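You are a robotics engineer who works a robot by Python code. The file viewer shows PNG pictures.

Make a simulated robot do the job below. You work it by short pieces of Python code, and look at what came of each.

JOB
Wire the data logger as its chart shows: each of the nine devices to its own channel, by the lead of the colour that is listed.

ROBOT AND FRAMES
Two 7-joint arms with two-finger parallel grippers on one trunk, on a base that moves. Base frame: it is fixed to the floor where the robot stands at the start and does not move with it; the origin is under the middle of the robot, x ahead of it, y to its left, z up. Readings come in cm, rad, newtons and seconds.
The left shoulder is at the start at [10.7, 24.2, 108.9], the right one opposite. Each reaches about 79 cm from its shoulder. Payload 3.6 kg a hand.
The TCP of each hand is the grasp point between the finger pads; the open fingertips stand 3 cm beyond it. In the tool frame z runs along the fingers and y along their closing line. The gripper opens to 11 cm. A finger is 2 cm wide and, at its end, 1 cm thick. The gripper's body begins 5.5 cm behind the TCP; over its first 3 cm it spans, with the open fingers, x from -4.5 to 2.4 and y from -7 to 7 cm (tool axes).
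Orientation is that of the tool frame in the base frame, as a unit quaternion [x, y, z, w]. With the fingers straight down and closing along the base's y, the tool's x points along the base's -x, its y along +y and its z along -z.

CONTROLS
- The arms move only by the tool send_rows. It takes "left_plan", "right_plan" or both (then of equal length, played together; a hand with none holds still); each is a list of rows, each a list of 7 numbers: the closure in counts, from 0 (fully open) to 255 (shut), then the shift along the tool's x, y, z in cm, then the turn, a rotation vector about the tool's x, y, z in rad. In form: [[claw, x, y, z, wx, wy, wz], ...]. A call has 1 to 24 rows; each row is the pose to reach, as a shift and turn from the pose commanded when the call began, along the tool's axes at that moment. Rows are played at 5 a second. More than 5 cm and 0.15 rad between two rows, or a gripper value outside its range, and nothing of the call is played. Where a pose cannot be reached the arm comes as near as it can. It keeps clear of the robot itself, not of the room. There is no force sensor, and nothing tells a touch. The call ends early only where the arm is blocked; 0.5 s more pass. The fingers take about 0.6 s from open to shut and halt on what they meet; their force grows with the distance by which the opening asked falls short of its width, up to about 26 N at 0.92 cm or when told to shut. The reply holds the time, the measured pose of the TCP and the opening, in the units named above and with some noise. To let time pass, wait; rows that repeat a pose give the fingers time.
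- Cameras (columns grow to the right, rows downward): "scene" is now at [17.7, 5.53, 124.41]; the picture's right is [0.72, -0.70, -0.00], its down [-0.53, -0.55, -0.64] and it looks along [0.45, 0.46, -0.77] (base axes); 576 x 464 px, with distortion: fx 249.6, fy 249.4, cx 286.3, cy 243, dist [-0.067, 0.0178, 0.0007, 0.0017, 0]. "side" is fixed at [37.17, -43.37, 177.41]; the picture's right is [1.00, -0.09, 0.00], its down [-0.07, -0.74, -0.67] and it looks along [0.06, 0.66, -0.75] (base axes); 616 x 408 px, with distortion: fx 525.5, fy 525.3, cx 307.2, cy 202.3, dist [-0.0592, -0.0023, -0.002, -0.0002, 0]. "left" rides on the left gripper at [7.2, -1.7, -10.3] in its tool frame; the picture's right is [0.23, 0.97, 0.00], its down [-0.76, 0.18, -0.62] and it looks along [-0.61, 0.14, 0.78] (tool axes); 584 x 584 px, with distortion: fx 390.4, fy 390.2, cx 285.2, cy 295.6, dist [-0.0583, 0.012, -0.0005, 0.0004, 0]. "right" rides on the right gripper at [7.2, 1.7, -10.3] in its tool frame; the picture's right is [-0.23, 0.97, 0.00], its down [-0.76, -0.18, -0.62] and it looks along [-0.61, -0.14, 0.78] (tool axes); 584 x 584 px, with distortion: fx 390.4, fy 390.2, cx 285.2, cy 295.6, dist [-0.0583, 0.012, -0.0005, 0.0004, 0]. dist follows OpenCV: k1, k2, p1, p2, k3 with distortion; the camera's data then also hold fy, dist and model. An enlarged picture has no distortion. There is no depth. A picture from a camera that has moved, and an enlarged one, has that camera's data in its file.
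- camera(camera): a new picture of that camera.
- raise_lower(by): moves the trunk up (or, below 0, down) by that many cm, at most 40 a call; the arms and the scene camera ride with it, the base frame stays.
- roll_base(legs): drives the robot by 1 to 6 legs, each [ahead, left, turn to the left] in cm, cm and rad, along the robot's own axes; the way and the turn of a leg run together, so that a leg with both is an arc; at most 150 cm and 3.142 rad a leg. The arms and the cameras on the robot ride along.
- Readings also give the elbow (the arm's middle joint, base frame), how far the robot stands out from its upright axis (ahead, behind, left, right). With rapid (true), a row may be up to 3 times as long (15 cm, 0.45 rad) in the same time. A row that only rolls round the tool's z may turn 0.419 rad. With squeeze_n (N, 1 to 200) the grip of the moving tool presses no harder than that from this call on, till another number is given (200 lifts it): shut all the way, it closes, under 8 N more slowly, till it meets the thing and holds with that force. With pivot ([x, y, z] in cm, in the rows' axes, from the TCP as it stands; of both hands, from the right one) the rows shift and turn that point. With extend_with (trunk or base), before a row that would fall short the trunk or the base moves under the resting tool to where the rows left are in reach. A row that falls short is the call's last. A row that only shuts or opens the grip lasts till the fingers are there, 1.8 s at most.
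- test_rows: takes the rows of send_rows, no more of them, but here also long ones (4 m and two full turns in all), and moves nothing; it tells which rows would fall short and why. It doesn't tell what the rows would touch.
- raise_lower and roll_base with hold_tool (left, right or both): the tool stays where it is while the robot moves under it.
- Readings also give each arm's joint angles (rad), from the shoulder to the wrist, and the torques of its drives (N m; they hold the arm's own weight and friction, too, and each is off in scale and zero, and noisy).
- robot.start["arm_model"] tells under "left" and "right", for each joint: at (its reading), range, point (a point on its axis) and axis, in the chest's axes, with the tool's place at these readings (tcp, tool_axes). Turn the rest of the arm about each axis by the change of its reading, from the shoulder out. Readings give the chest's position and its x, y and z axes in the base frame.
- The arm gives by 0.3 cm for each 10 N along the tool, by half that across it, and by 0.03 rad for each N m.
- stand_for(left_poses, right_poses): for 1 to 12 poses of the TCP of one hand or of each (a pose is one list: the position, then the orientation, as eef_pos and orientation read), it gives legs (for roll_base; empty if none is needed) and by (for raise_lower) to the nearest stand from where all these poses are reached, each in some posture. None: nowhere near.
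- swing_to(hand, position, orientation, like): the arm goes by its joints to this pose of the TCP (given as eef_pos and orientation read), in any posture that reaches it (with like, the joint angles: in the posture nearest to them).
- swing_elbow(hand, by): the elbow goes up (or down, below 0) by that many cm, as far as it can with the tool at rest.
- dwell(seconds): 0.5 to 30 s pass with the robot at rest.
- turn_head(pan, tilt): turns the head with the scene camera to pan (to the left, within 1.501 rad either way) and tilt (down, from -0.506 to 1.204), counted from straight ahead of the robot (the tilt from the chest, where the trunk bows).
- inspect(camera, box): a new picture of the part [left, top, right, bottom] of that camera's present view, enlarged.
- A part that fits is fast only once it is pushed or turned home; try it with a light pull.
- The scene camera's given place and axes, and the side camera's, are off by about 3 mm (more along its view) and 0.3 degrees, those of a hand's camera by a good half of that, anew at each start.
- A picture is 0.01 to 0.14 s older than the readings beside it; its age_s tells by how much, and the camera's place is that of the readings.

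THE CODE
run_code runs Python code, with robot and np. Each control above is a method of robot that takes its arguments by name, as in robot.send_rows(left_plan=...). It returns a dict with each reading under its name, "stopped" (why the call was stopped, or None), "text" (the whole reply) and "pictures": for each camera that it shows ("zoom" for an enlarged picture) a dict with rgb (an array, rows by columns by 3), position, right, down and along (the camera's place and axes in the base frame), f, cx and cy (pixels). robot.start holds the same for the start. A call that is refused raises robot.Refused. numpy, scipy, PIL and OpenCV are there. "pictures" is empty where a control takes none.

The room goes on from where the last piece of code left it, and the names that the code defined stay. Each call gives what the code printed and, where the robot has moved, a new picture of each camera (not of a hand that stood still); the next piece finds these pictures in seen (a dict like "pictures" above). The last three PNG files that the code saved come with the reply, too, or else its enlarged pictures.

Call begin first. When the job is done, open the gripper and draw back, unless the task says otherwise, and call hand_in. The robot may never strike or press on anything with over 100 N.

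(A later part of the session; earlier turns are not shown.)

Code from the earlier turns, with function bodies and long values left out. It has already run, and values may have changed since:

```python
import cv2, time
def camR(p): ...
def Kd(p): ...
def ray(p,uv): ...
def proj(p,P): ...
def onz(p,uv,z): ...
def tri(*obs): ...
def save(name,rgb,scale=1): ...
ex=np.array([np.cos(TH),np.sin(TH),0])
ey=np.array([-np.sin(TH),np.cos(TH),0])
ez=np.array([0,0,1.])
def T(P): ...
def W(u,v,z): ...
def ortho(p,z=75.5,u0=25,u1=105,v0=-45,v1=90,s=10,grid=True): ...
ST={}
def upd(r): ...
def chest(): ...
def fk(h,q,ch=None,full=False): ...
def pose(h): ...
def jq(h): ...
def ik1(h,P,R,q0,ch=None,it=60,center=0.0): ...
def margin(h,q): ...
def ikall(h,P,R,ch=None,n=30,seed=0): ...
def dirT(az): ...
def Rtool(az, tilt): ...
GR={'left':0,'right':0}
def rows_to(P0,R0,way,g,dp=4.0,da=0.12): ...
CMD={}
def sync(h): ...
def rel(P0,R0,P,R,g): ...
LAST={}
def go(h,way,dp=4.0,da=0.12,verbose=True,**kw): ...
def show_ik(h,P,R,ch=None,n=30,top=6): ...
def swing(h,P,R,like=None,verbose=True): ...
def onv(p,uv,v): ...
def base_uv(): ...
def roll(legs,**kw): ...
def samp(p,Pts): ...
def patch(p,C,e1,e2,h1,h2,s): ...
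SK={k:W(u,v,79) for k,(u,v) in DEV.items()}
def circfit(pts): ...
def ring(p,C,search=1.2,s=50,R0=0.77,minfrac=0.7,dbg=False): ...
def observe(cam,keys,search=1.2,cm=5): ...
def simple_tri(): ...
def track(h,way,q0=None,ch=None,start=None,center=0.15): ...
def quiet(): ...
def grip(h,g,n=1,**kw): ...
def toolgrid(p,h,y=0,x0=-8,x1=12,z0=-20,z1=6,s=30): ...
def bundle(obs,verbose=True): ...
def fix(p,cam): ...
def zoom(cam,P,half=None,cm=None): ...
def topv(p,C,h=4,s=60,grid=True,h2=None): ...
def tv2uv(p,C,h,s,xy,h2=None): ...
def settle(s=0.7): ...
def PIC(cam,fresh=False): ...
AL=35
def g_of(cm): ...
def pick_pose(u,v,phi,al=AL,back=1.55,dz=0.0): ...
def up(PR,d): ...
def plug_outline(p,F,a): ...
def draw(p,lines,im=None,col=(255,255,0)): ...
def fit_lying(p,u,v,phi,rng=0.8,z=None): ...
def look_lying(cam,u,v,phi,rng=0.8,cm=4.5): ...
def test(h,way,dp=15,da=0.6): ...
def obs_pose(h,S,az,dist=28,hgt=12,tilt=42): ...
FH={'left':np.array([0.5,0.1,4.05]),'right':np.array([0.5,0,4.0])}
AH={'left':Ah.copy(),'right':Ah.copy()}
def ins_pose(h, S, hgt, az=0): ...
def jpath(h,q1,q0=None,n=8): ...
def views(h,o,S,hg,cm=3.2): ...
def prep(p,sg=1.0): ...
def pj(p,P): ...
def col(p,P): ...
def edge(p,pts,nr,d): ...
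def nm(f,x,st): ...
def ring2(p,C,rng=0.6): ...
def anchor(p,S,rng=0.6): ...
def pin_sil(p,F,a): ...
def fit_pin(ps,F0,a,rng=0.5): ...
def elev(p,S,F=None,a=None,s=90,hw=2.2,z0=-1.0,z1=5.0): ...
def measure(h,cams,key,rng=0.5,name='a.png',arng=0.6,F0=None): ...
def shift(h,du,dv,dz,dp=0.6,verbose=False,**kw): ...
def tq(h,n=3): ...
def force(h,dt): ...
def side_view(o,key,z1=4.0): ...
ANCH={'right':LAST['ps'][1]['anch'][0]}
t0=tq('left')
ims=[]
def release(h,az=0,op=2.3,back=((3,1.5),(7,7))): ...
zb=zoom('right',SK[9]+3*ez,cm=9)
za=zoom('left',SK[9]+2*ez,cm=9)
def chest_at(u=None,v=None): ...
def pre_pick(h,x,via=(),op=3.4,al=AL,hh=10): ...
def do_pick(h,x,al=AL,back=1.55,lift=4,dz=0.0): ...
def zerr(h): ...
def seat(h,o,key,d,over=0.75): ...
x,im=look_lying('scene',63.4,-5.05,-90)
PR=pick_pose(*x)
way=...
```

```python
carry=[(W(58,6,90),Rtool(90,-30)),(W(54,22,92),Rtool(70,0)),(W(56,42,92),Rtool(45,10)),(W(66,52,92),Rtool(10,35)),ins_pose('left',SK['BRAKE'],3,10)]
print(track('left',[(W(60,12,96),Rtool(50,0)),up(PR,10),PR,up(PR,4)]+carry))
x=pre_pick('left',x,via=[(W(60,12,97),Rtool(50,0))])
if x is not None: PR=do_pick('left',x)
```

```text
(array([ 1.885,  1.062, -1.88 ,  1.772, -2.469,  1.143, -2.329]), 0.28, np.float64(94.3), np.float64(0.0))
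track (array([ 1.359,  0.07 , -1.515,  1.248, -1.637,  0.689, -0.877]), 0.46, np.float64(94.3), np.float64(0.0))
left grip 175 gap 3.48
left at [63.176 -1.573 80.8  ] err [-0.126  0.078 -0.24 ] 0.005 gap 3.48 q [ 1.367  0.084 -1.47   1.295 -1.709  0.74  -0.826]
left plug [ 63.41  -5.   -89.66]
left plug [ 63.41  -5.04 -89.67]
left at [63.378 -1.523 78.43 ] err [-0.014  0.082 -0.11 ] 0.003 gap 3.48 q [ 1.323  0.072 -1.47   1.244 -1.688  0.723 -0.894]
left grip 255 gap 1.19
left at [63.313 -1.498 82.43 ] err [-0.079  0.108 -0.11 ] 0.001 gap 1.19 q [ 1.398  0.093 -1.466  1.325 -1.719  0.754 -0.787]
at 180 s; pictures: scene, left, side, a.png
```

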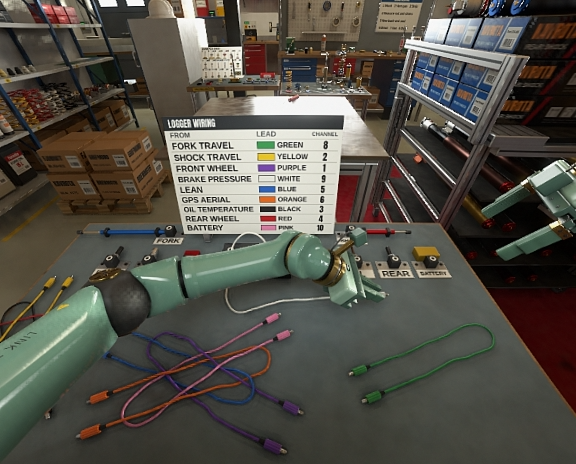

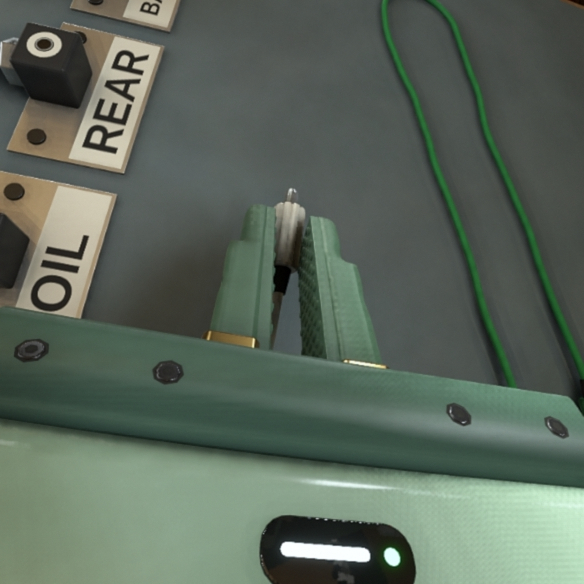

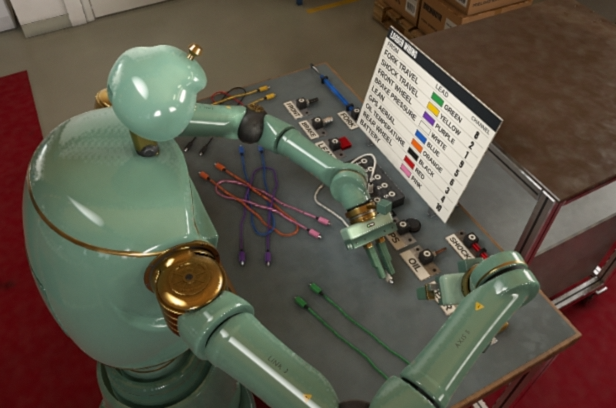

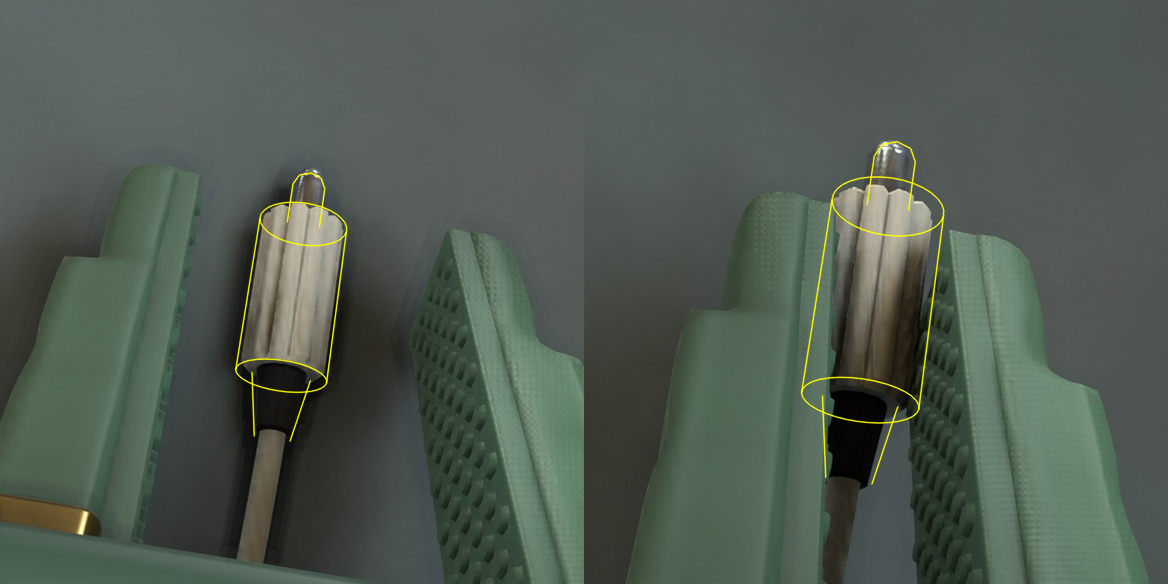

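```python
def overview(name='a.png',C=(68,24,80),cm=36):
    zs=zoom('scene',W(*C),cm=cm);zd=zoom('side',W(*C),cm=cm)
    h=max(zs['rgb'].shape[0],zd['rgb'].shape[0]);pad=lambda a:np.pad(a,((0,h-a.shape[0]),(0,0),(0,0)))
    save(name,np.hstack([pad(zs['rgb']),pad(zd['rgb'])]),1.2)
go('left',carry[:2],dp=2.5,da=0.1);overview('a.png',cm=25)
go('left',carry[2:4],dp=2.5,da=0.1);overview('b.png',(68,38,80),cm=25)
```

```text
left at [54.06  21.952 91.86 ] err [ 0.06  -0.048 -0.14 ] 0.003 gap 1.19 q [ 2.154  0.414 -1.841  2.032 -1.819  1.573 -0.833]
left at [65.877 52.185 91.93 ] err [-0.123  0.185 -0.07 ] 0.005 gap 1.19 q [ 2.316  1.241 -2.199  2.11  -2.44   1.253 -2.295]
at 188 s; pictures: scene, left, side, a.png, b.png
```

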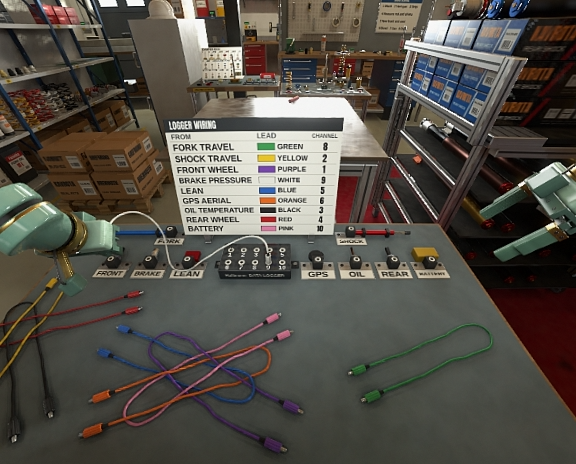

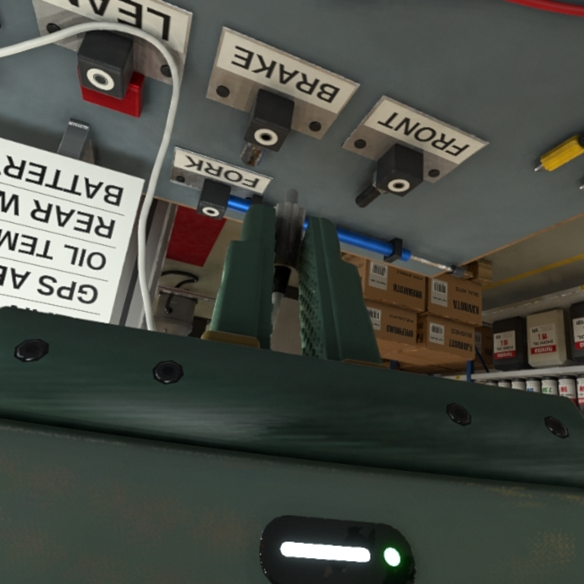

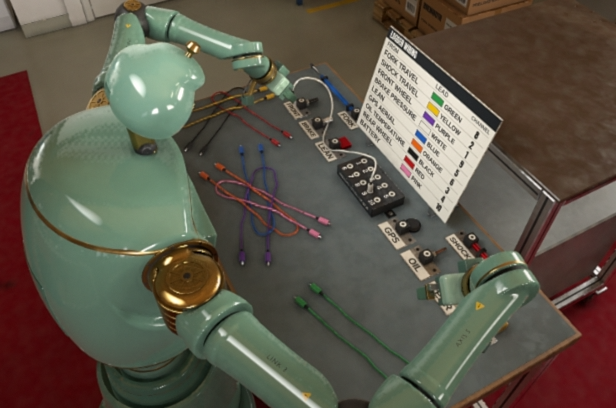

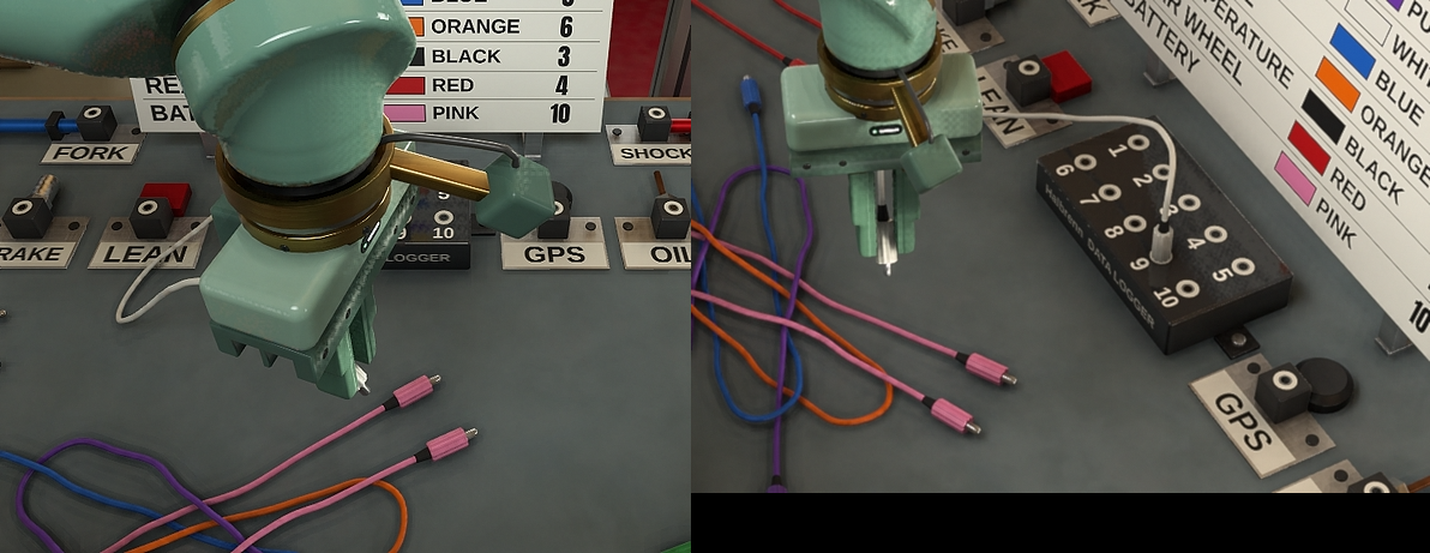

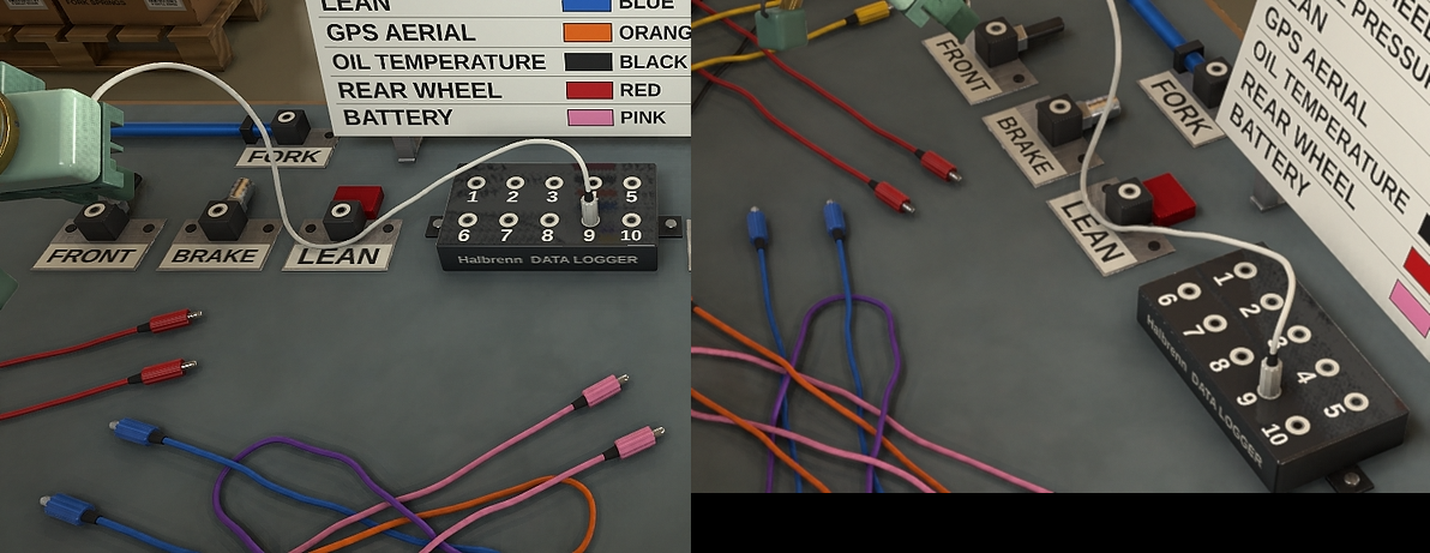

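```python
OP=obs_pose('right',SK['BRAKE'],68,28,15,40)
way=[(OP[0]+W(-4,-14,6),OP[1]),OP];print(track('right',way))
go('left',[ins_pose('left',SK['BRAKE'],6,10),ins_pose('left',SK['BRAKE'],2.5,10)],dp=2)
go('right',way)
d=measure('left',['left','right'],'BRAKE')
```

```text
(array([ 1.587, -0.225, -1.286,  0.932, -2.212,  1.174,  2.718]), 0.18, np.float64(100.9), np.float64(0.0))
left at [73.555 52.171 84.69 ] err [-0.04   0.065 -0.244] 0.004 gap 1.19 q [ 2.033  1.009 -2.142  1.749 -2.407  0.99  -2.19 ]
right at [71.021 36.973 90.42 ] err [-0.068 -0.116 -0.148] 0.006 gap 10.99 q [ 1.639 -0.204 -1.384  0.949 -2.094  1.114  2.763]
offset [-0.17 -0.05  2.36] score 1.05 model [-0.03  0.08  2.25] anch [(array([-0.3 , -0.06,  0.  ]), np.float64(1.005), np.float64(2.5)), (array([-0.17, -0.16,  0.  ]), np.float64(1.007), np.float64(2.23))]
at 194 s; pictures: scene, right, left, side, a.png
```

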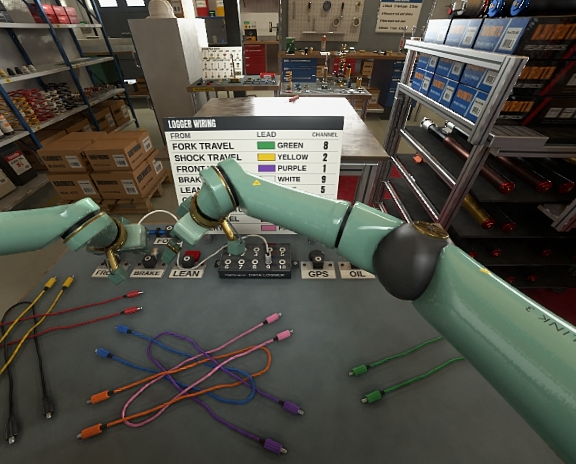

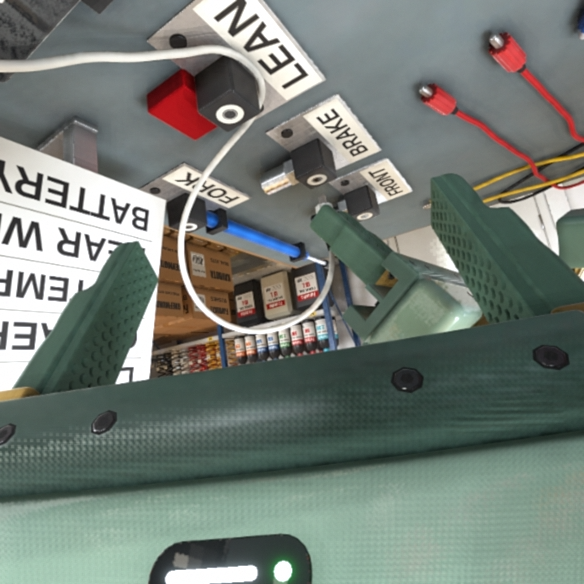

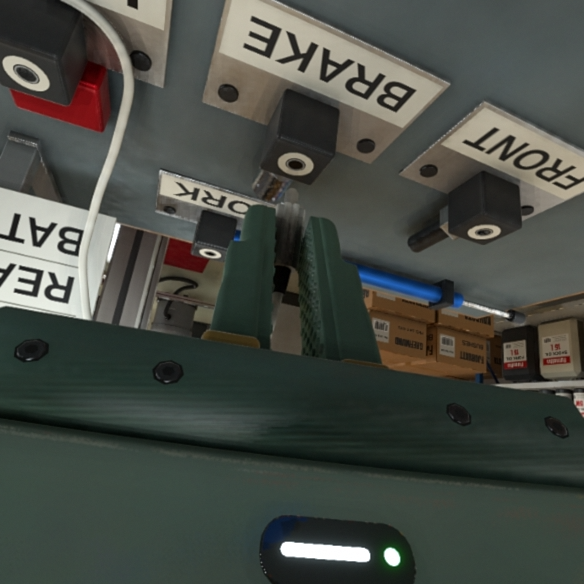

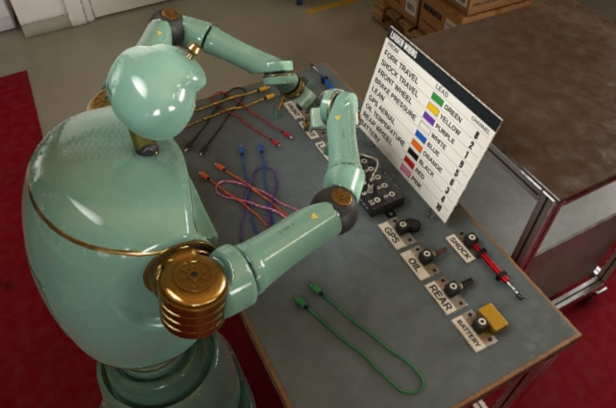

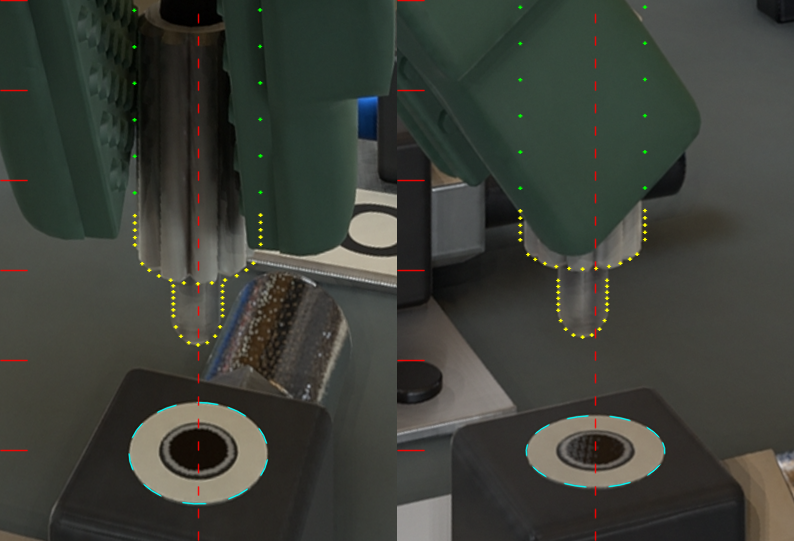

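```python
def center(h,o,key,d,hh=1.35,tol=0.07):
    for i in range(4):
        shift(h,-d[0],-d[1],hh-d[2],dp=0.5)
        d=measure(h,[h,o],key,rng=0.3,name='b.png')
        if np.hypot(d[0],d[1])<tol*(1+i*0.3) and abs(d[2]-hh)<0.25: return d
        if np.hypot(d[0],d[1])>0.4: print('large offset');return None
    return None
d=center('left','right','BRAKE',d)
if d is not None: ok=seat('left','right','BRAKE',d)
```

```text
offset [0.02 0.05 1.4 ] score 0.99 model [0.16 0.14 1.39] anch [(array([-0.28, -0.1 ,  0.  ]), np.float64(1.004), np.float64(2.13)), (array([-0.17, -0.17,  0.  ]), np.float64(1.009), np.float64(1.87))]
 asked 0.45 face at 0.71 gap 1.19
 asked -0.55 face at -0.06 gap 1.19
 asked -0.75 face at -0.07 gap 1.19
 asked 0.04 face at -0.04 gap 1.19
SEATED
at 202 s; pictures: scene, left, side, b.png, a.png
```

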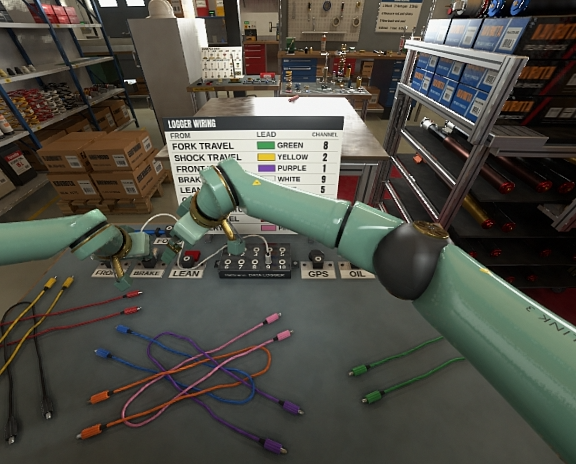

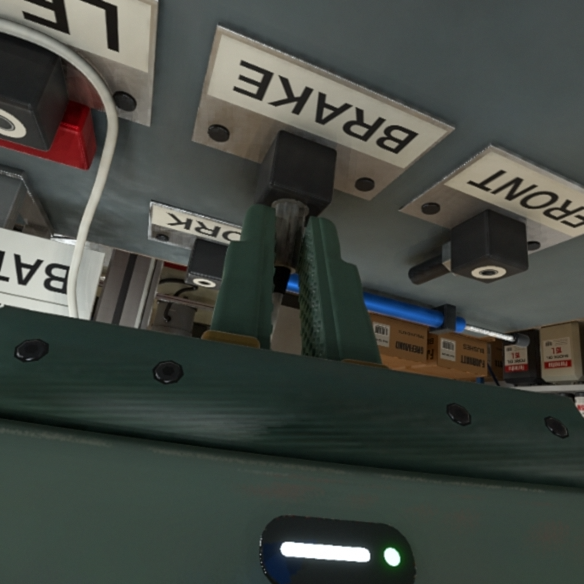

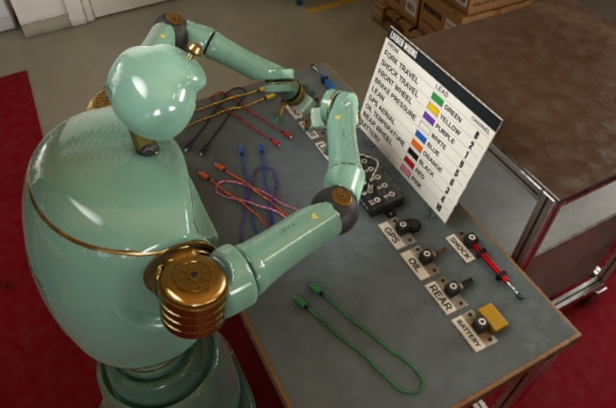

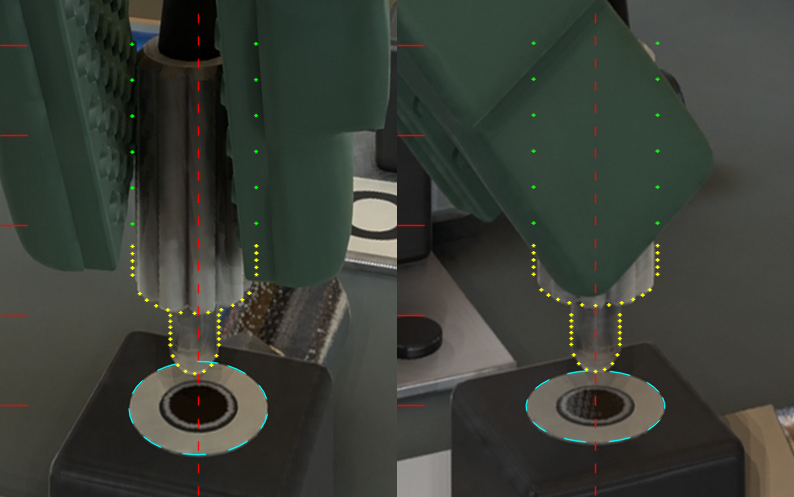

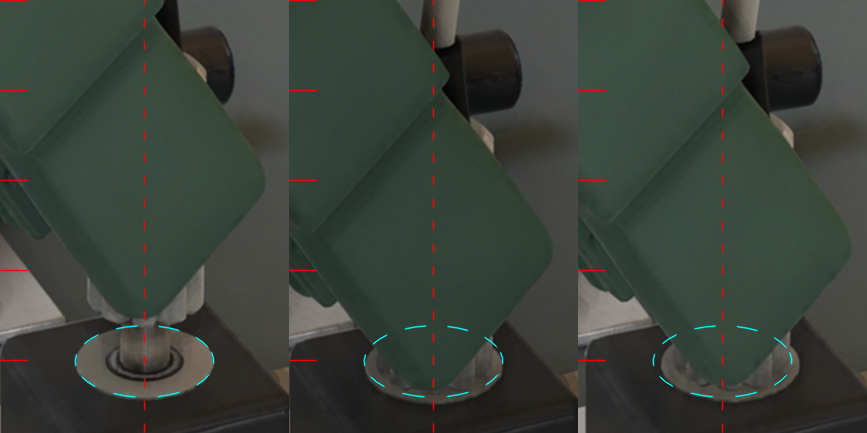

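```python
release('left',az=10)
zb=zoom('right',SK['BRAKE']+1.5*ez,cm=4);save('b.png',zb['rgb'][::-1,::-1],0.7)
go('right',[(CMD['right'][0]+W(-4,-10,8),CMD['right'][1]),(W(60,-18,104),Rtool(80,15))])
go('left',[(W(62,60,100),Rtool(30,15))])
def tmap(name='a.png',cam='scene',u0=30,u1=95,v0=-35,v1=83,s=11):
    p=PIC(cam);im=ortho(p,76.3,u0,u1,v0,v1,s,grid=False).astype(np.float32);H,Wd=p['rgb'].shape[:2]
    uv=proj(p,[W(u,v,76.3) for u in(u0,u1) for v in(v0,v1)]);x0,y0=np.maximum(uv.min(0),0);x1,y1=np.minimum(uv.max(0),[Wd,H])
    bw=170;bh=int(bw*H/Wd)
    for yy in np.arange(y0,y1,bh-12):
        for xx in np.arange(x0,x1,bw-12):
            xa=int(min(xx,Wd-bw));ya=int(min(yy,H-bh))
            z=fix(robot.inspect(camera=cam,box=[xa,ya,xa+bw,ya+bh])['pictures']['zoom'],cam)
            o=ortho(z,76.3,u0,u1,v0,v1,s,grid=False);zz=dict(z);zz['rgb']=np.full_like(z['rgb'],255)
            m=cv2.erode(ortho(zz,76.3,u0,u1,v0,v1,s,grid=False)[...,0],np.ones((5,5)))>250;im[m]=o[m]
    im=np.ascontiguousarray(np.clip(im*1.25,0,255).astype(np.uint8))
    for u in range(int(np.ceil(u0/10))*10,int(u1)+1,10):
        yy=int(round((u1-u)*s));cv2.putText(im,str(u),(2,yy-2),0,0.45,(255,255,0),1)
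        for v in range(int(np.ceil(v0/10))*10,int(v1)+1,10): cv2.drawMarker(im,(int(round((v1-v)*s)),yy),(0,255,255),cv2.MARKER_CROSS,6,1)
    for v in range(int(np.ceil(v0/10))*10,int(v1)+1,10): cv2.putText(im,str(v),(int(round((v1-v)*s))-8,12),0,0.45,(255,255,0),1)
    save(name,im)
upd(robot.turn_head(pan=0.1,tilt=0.9))
tmap()
```

```text
left grip 201 gap 2.37
left at [66.696 51.046 89.22 ] err [-0.155  0.164 -0.17 ] 0.006 gap 2.37 q [ 2.232  1.183 -2.182  2.086 -2.487  1.216 -2.21 ]
right at [ 59.78  -18.033 103.87 ] err [-0.22  -0.033 -0.13 ] 0.002 gap 10.99 q [ 2.122  1.211 -1.508  1.805 -1.908  2.08   1.705]
left at [61.743 60.003 99.9  ] err [-0.257  0.003 -0.1  ] 0.004 gap 2.37 q [ 2.573  1.29  -2.15   1.857 -2.149  1.84  -2.688]
at 213 s; pictures: scene, right, left, side, b.png, a.png
```

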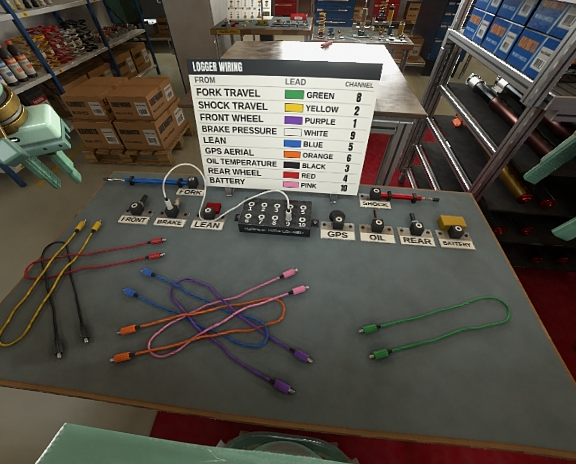

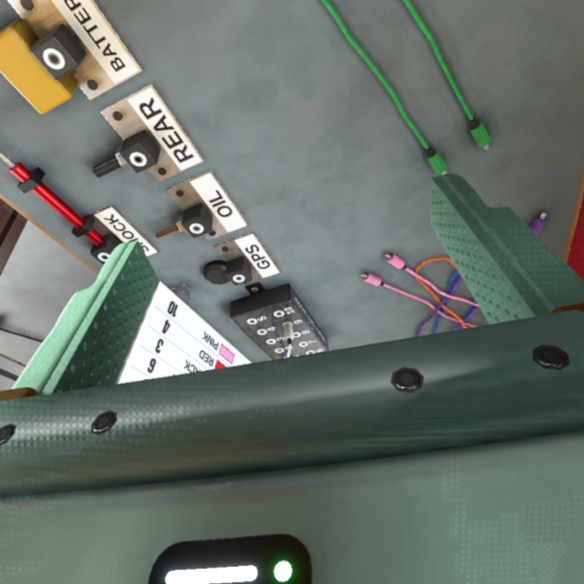

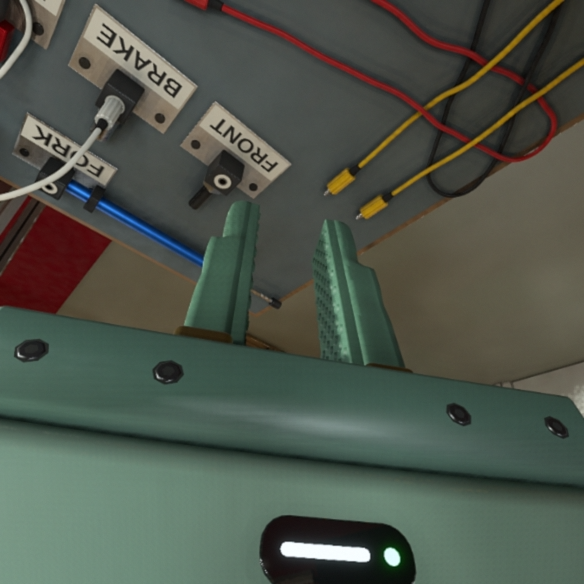

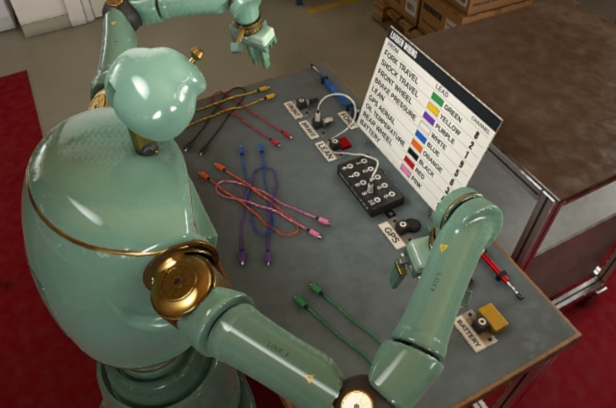

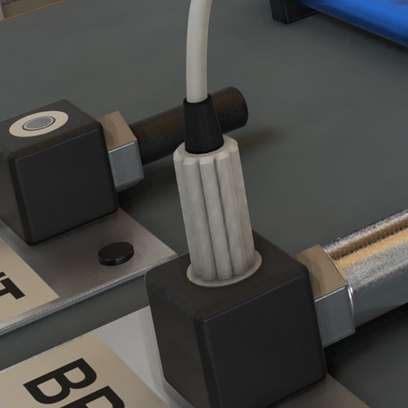

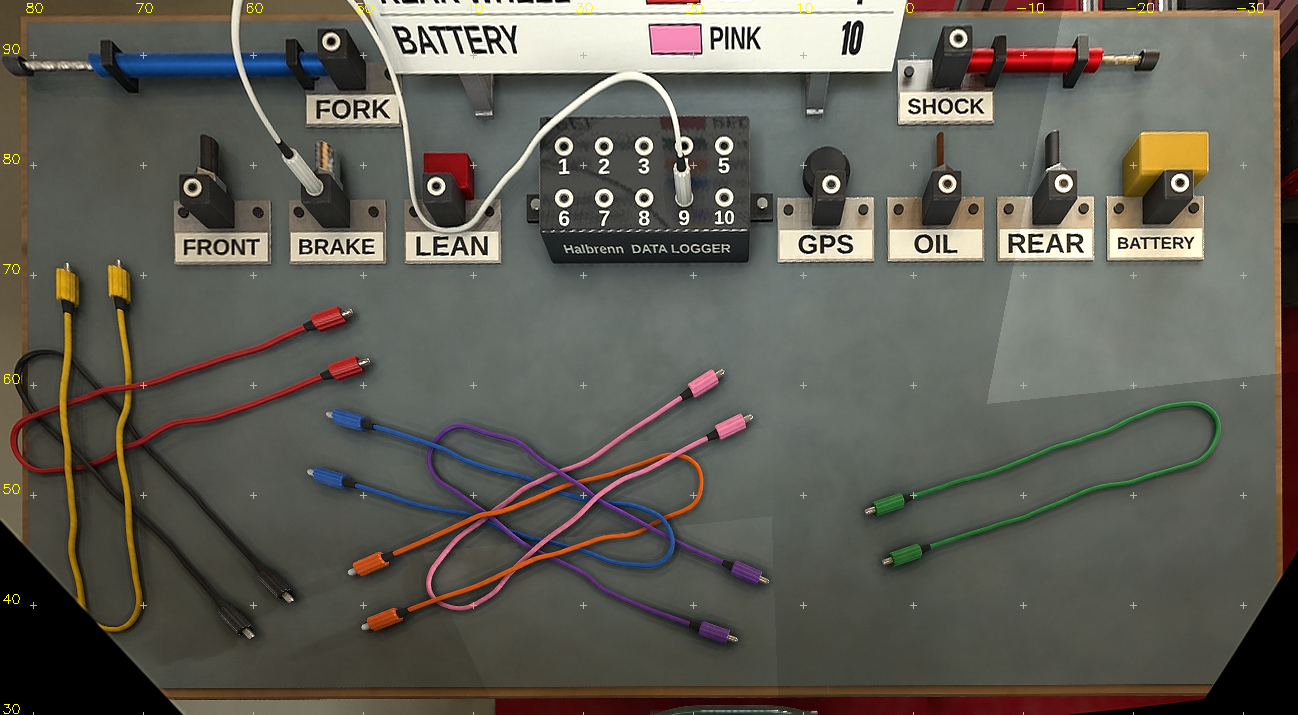

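```python
x,im=look_lying('scene',56.6,15.5,-68);save('b.png',im)
x=pre_pick('left',x,via=[(W(56,36,98),Rtool(90,-25))])
if x is not None: PR=do_pick('left',x,lift=2)
```

```text
scene plug [ 56.54  15.5  -64.02]
track (array([ 0.872,  0.746, -1.195,  2.172, -2.689,  0.829, -0.006]), 0.17, np.float64(88.8), np.float64(0.0))
left grip 175 gap 3.49
left at [54.937 18.694 81.11 ] err [-0.1    0.103  0.07 ] 0.005 gap 3.49 q [ 1.307  0.813 -1.632  2.224 -2.805  0.668  0.466]
left plug [ 56.6   15.59 -64.24]
left plug [ 56.66  15.55 -64.23]
left at [55.117 18.795 78.6  ] err [-0.048  0.149  0.06 ] 0.004 gap 3.49 q [ 1.155  0.796 -1.532  2.164 -2.787  0.656  0.344]
left grip 255 gap 1.15
left at [55.134 18.649 80.56 ] err [-0.031  0.003  0.02 ] 0.003 gap 1.15 q [ 1.194  0.808 -1.518  2.206 -2.756  0.702  0.333]
at 223 s; pictures: scene, left, side, b.png, a.png
```

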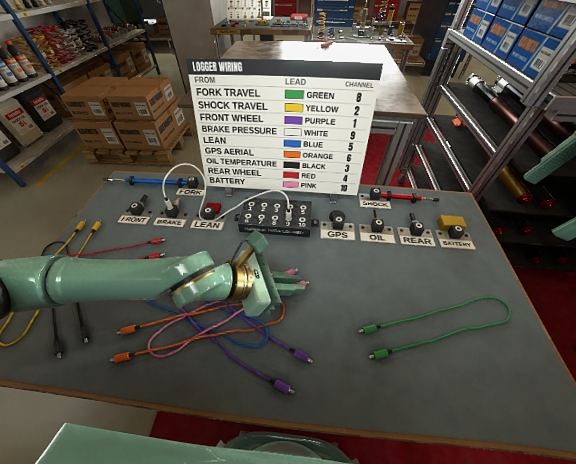

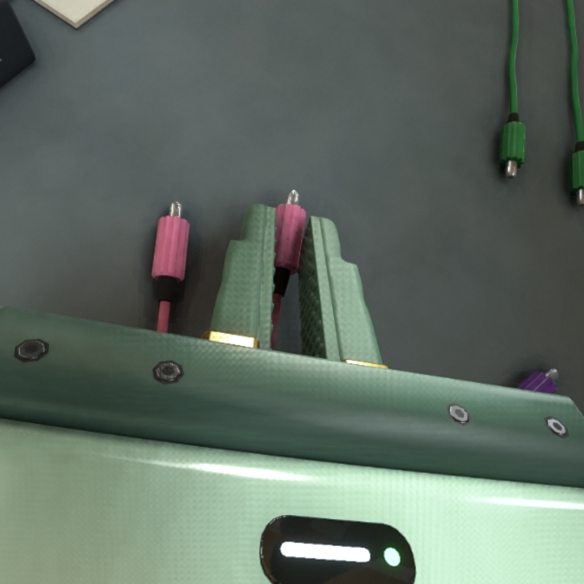

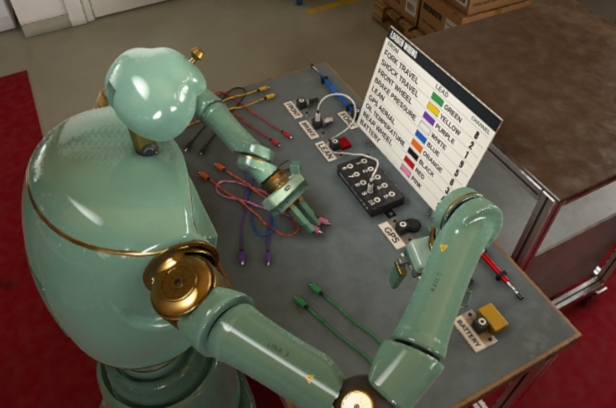

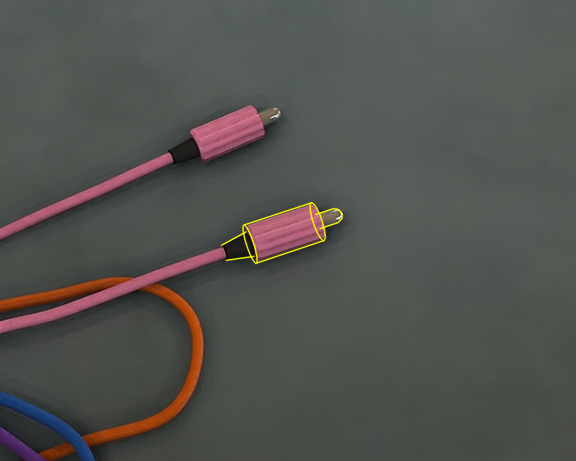

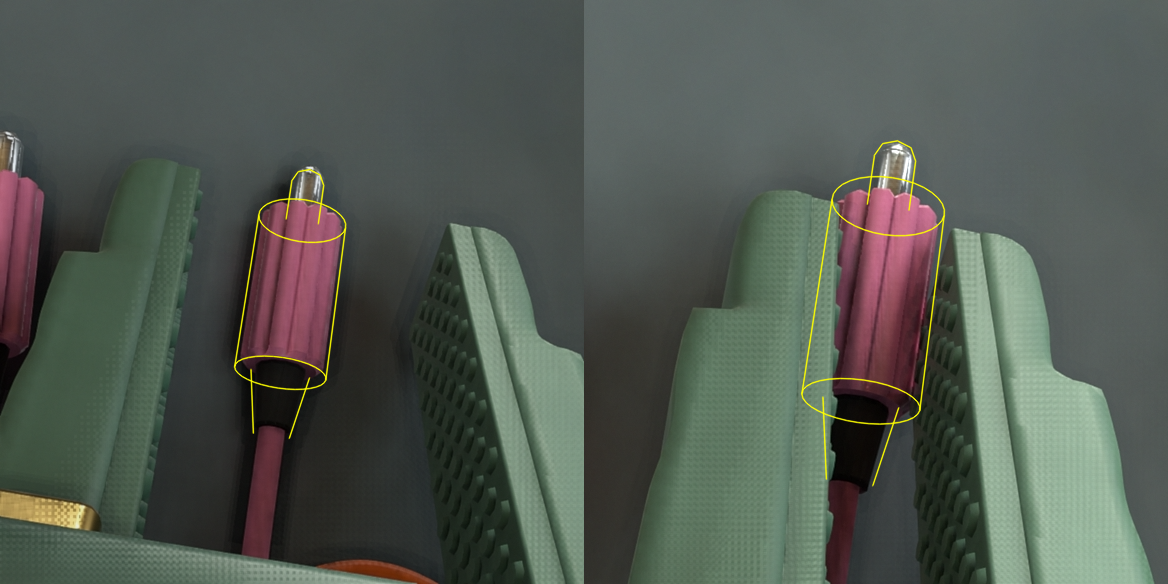

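```python
P,R=CMD['left'];way=[(P+14*dirT(-64)+5*ez,Rtool(100,-55))]
print(track('left',way))
go('left',way,dp=1.2)
def pile(name='a.png',C=(50,34,77),cm=24,cams=('scene','side')):
    ims=[zoom(c,W(*C),cm=cm)['rgb'] for c in cams];h=max(i.shape[0] for i in ims)
    save(name,np.clip(np.hstack([np.pad(a,((0,h-a.shape[0]),(0,0),(0,0))) for a in ims])*1.2,0,255),1.25)
pile()
```

```text
(array([ 1.453,  0.382, -1.504,  1.758, -2.056,  0.7  , -0.236]), 0.28, np.float64(93.8), np.float64(0.0))
left at [61.198  6.288 85.55 ] err [-0.105  0.225  0.01 ] 0.002 gap 1.15 q [ 1.576  0.384 -1.662  1.766 -2.     0.553 -0.115]
at 227 s; pictures: scene, left, side, a.png
```

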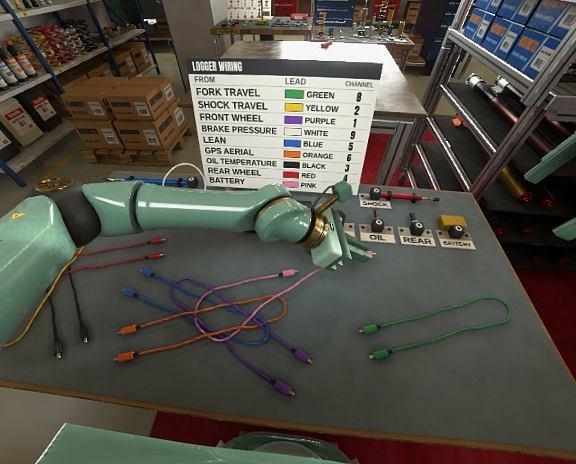

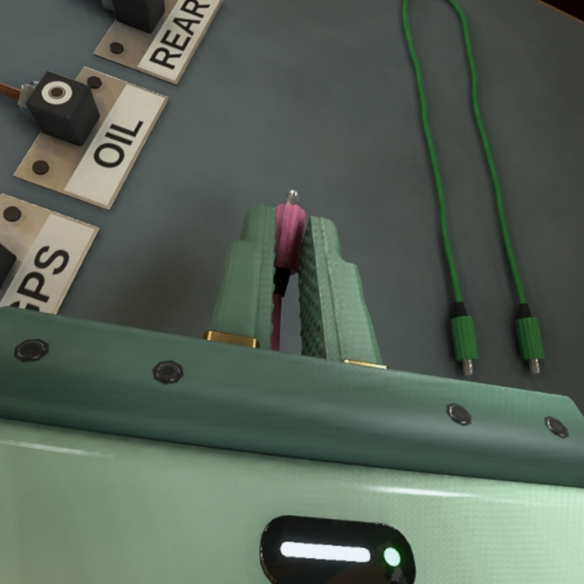

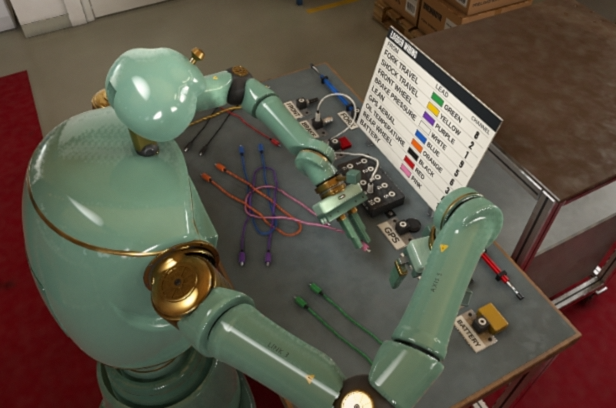

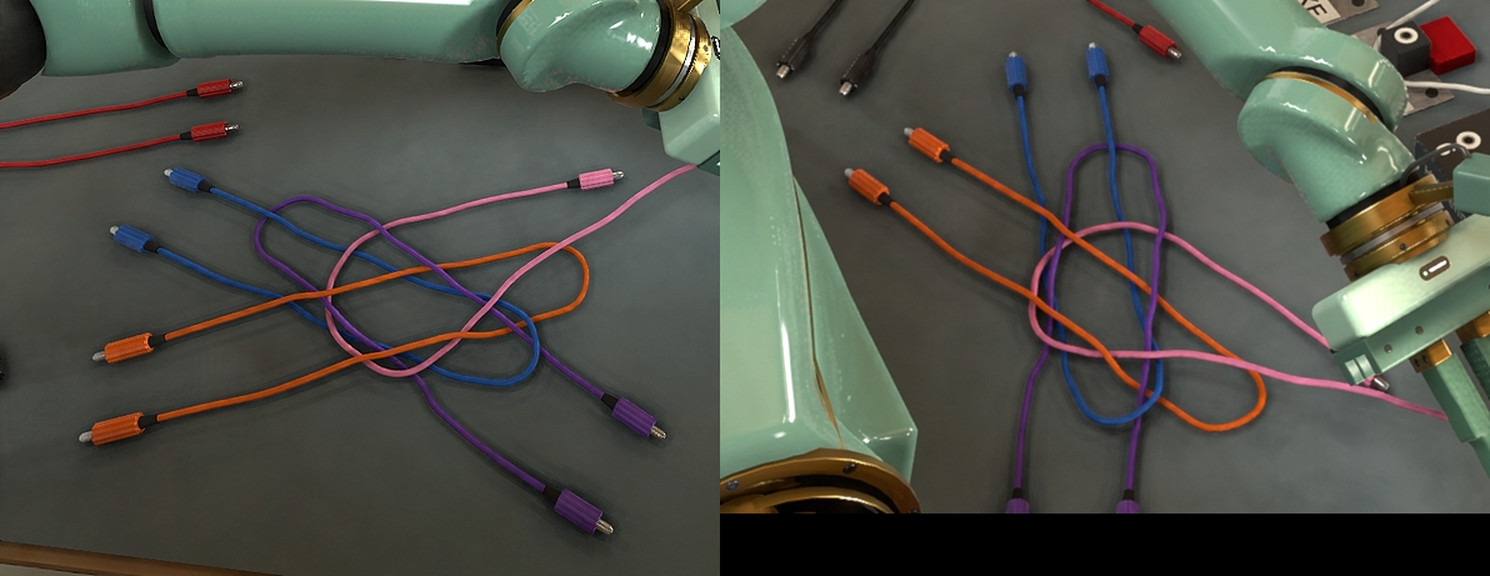

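```python
way=[(W(56,14,98),Rtool(90,-50)),(W(52,24,110),Rtool(90,-55)),(W(52,28,120),Rtool(90,-65)),(W(52,30,130),Rtool(90,-75)),(W(52,32,140),Rtool(90,-85))]
print(track('left',way))
go('left',way[:2],dp=2);pile('a.png')
go('left',way[2],dp=1.2);pile('b.png')
```

```text
(array([ 2.109,  0.841, -0.729,  1.593, -1.016,  1.39 , -0.673]), 0.31, np.float64(102.2), np.float64(0.0))
left at [ 51.801  24.077 109.91 ] err [-0.199  0.077 -0.09 ] 0.006 gap 1.15 q [ 1.962  1.005 -1.276  2.215 -1.241  1.098 -0.66 ]
left at [ 51.937  28.108 120.04 ] err [-0.063  0.108  0.04 ] 0.001 gap 1.15 q [ 2.002  1.077 -1.1    2.063 -1.007  1.215 -0.805]
at 234 s; pictures: scene, left, side, a.png, b.png
```

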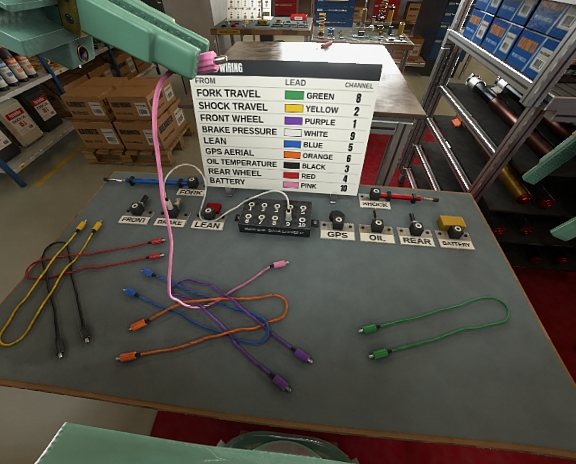

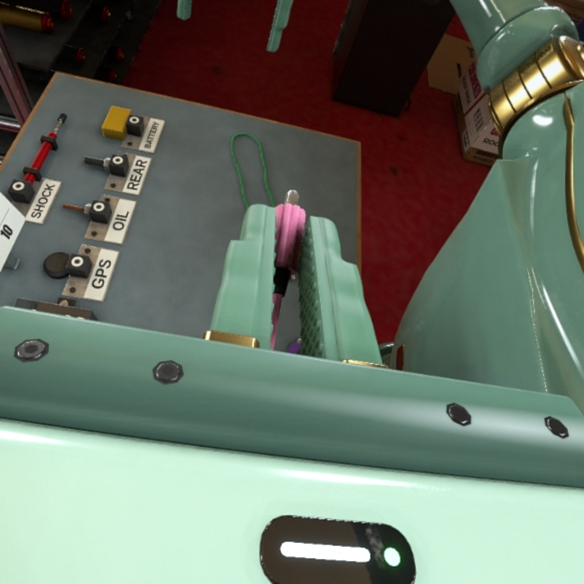

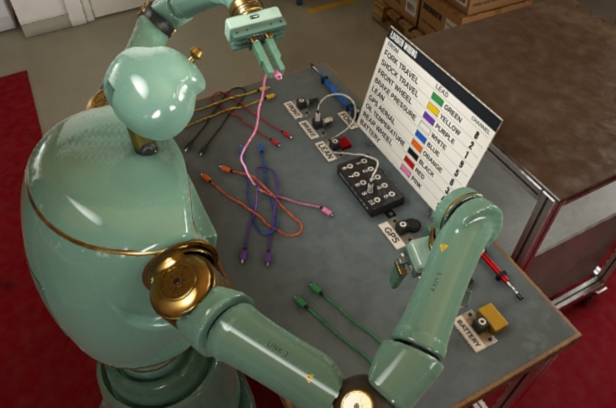

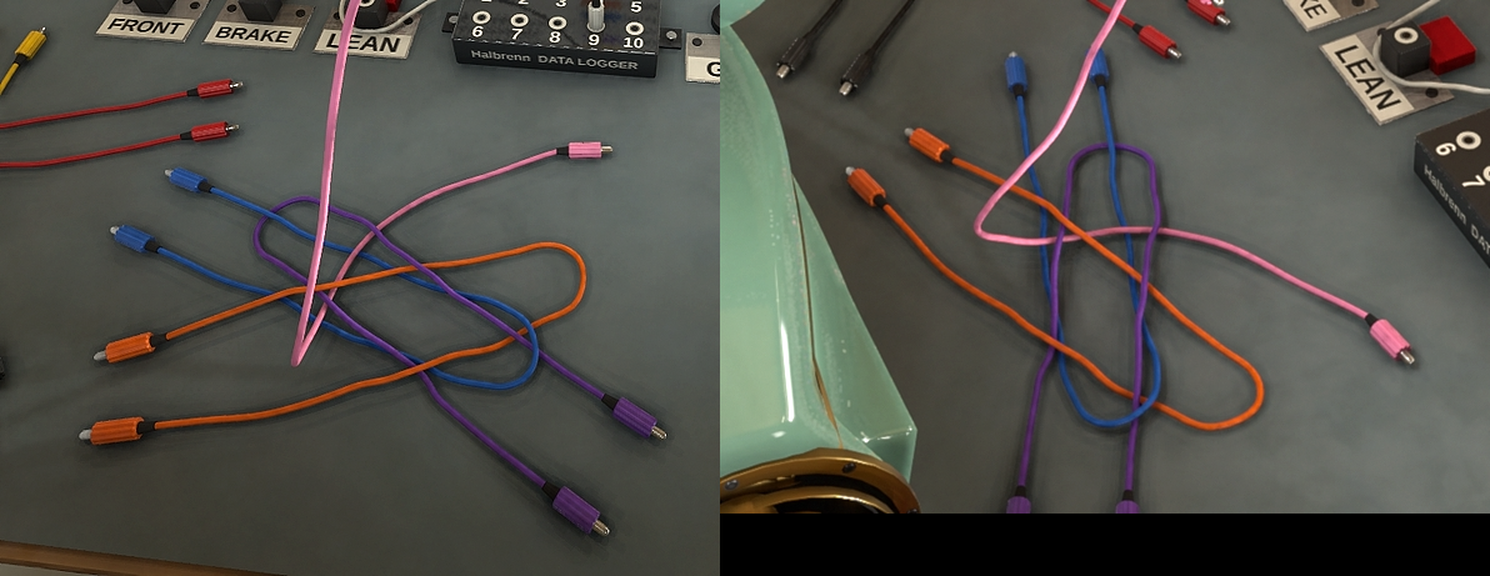

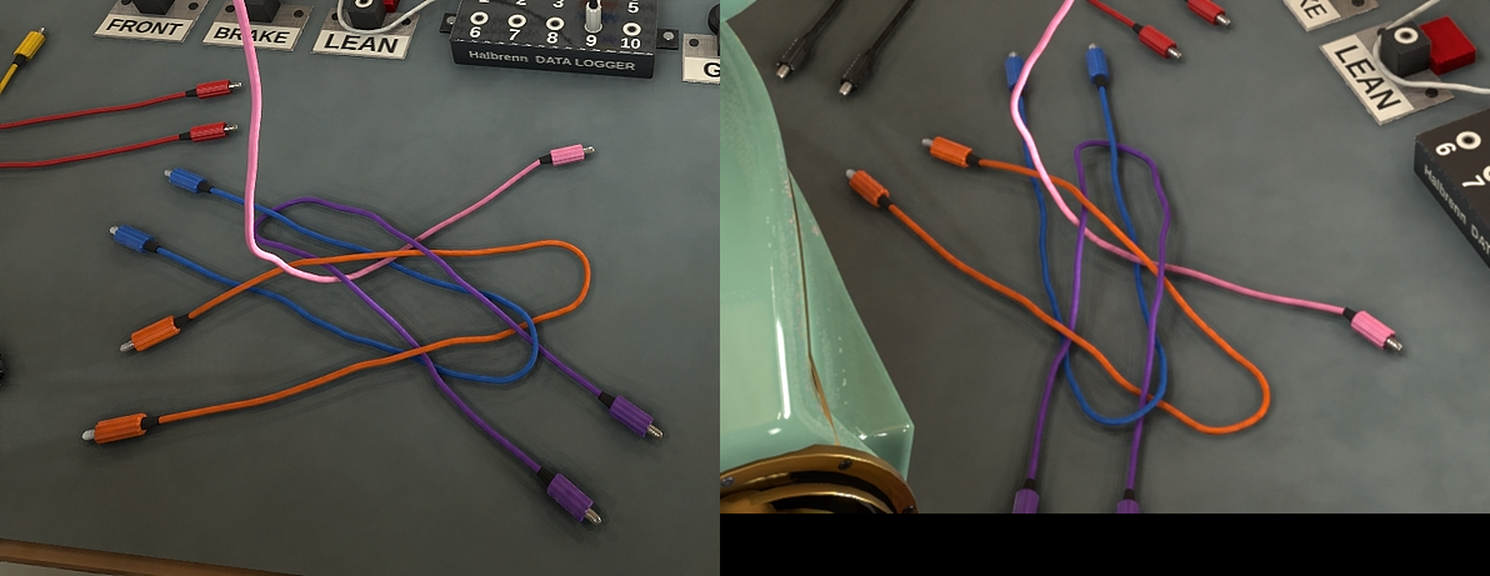

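```python
way=[(W(50,38,126),Rtool(105,-75)),(W(49,46,132),Rtool(120,-85)),(W(49,50,140),Rtool(125,-95)),(W(49,50,148),Rtool(125,-100))]
for i in range(1,5): print(track('left',way[:i]))
go('left',way[:2],dp=1.2);pile('a.png')
```

```text
(array([ 1.961,  1.388, -0.879,  2.062, -0.906,  1.221, -0.728]), 0.43, np.float64(111.5), np.float64(0.0))
(array([ 1.942,  1.562, -0.726,  1.977, -0.905,  1.178, -0.624]), 0.43, np.float64(110.9), np.float64(0.0))
(array([ 1.994,  1.429, -0.576,  1.777, -1.078,  1.225, -0.487]), 0.43, np.float64(110.9), np.float64(0.0))
(array([ 2.225,  1.161, -0.556,  1.546, -1.369,  1.385, -0.383]), 0.43, np.float64(110.9), np.float64(0.0))
left at [ 49.087  46.092 131.76 ] err [ 0.087  0.092 -0.24 ] 0.002 gap 1.15 q [ 2.04   1.585 -0.843  1.991 -0.881  1.162 -0.646]
at 239 s; pictures: scene, left, side, a.png
```

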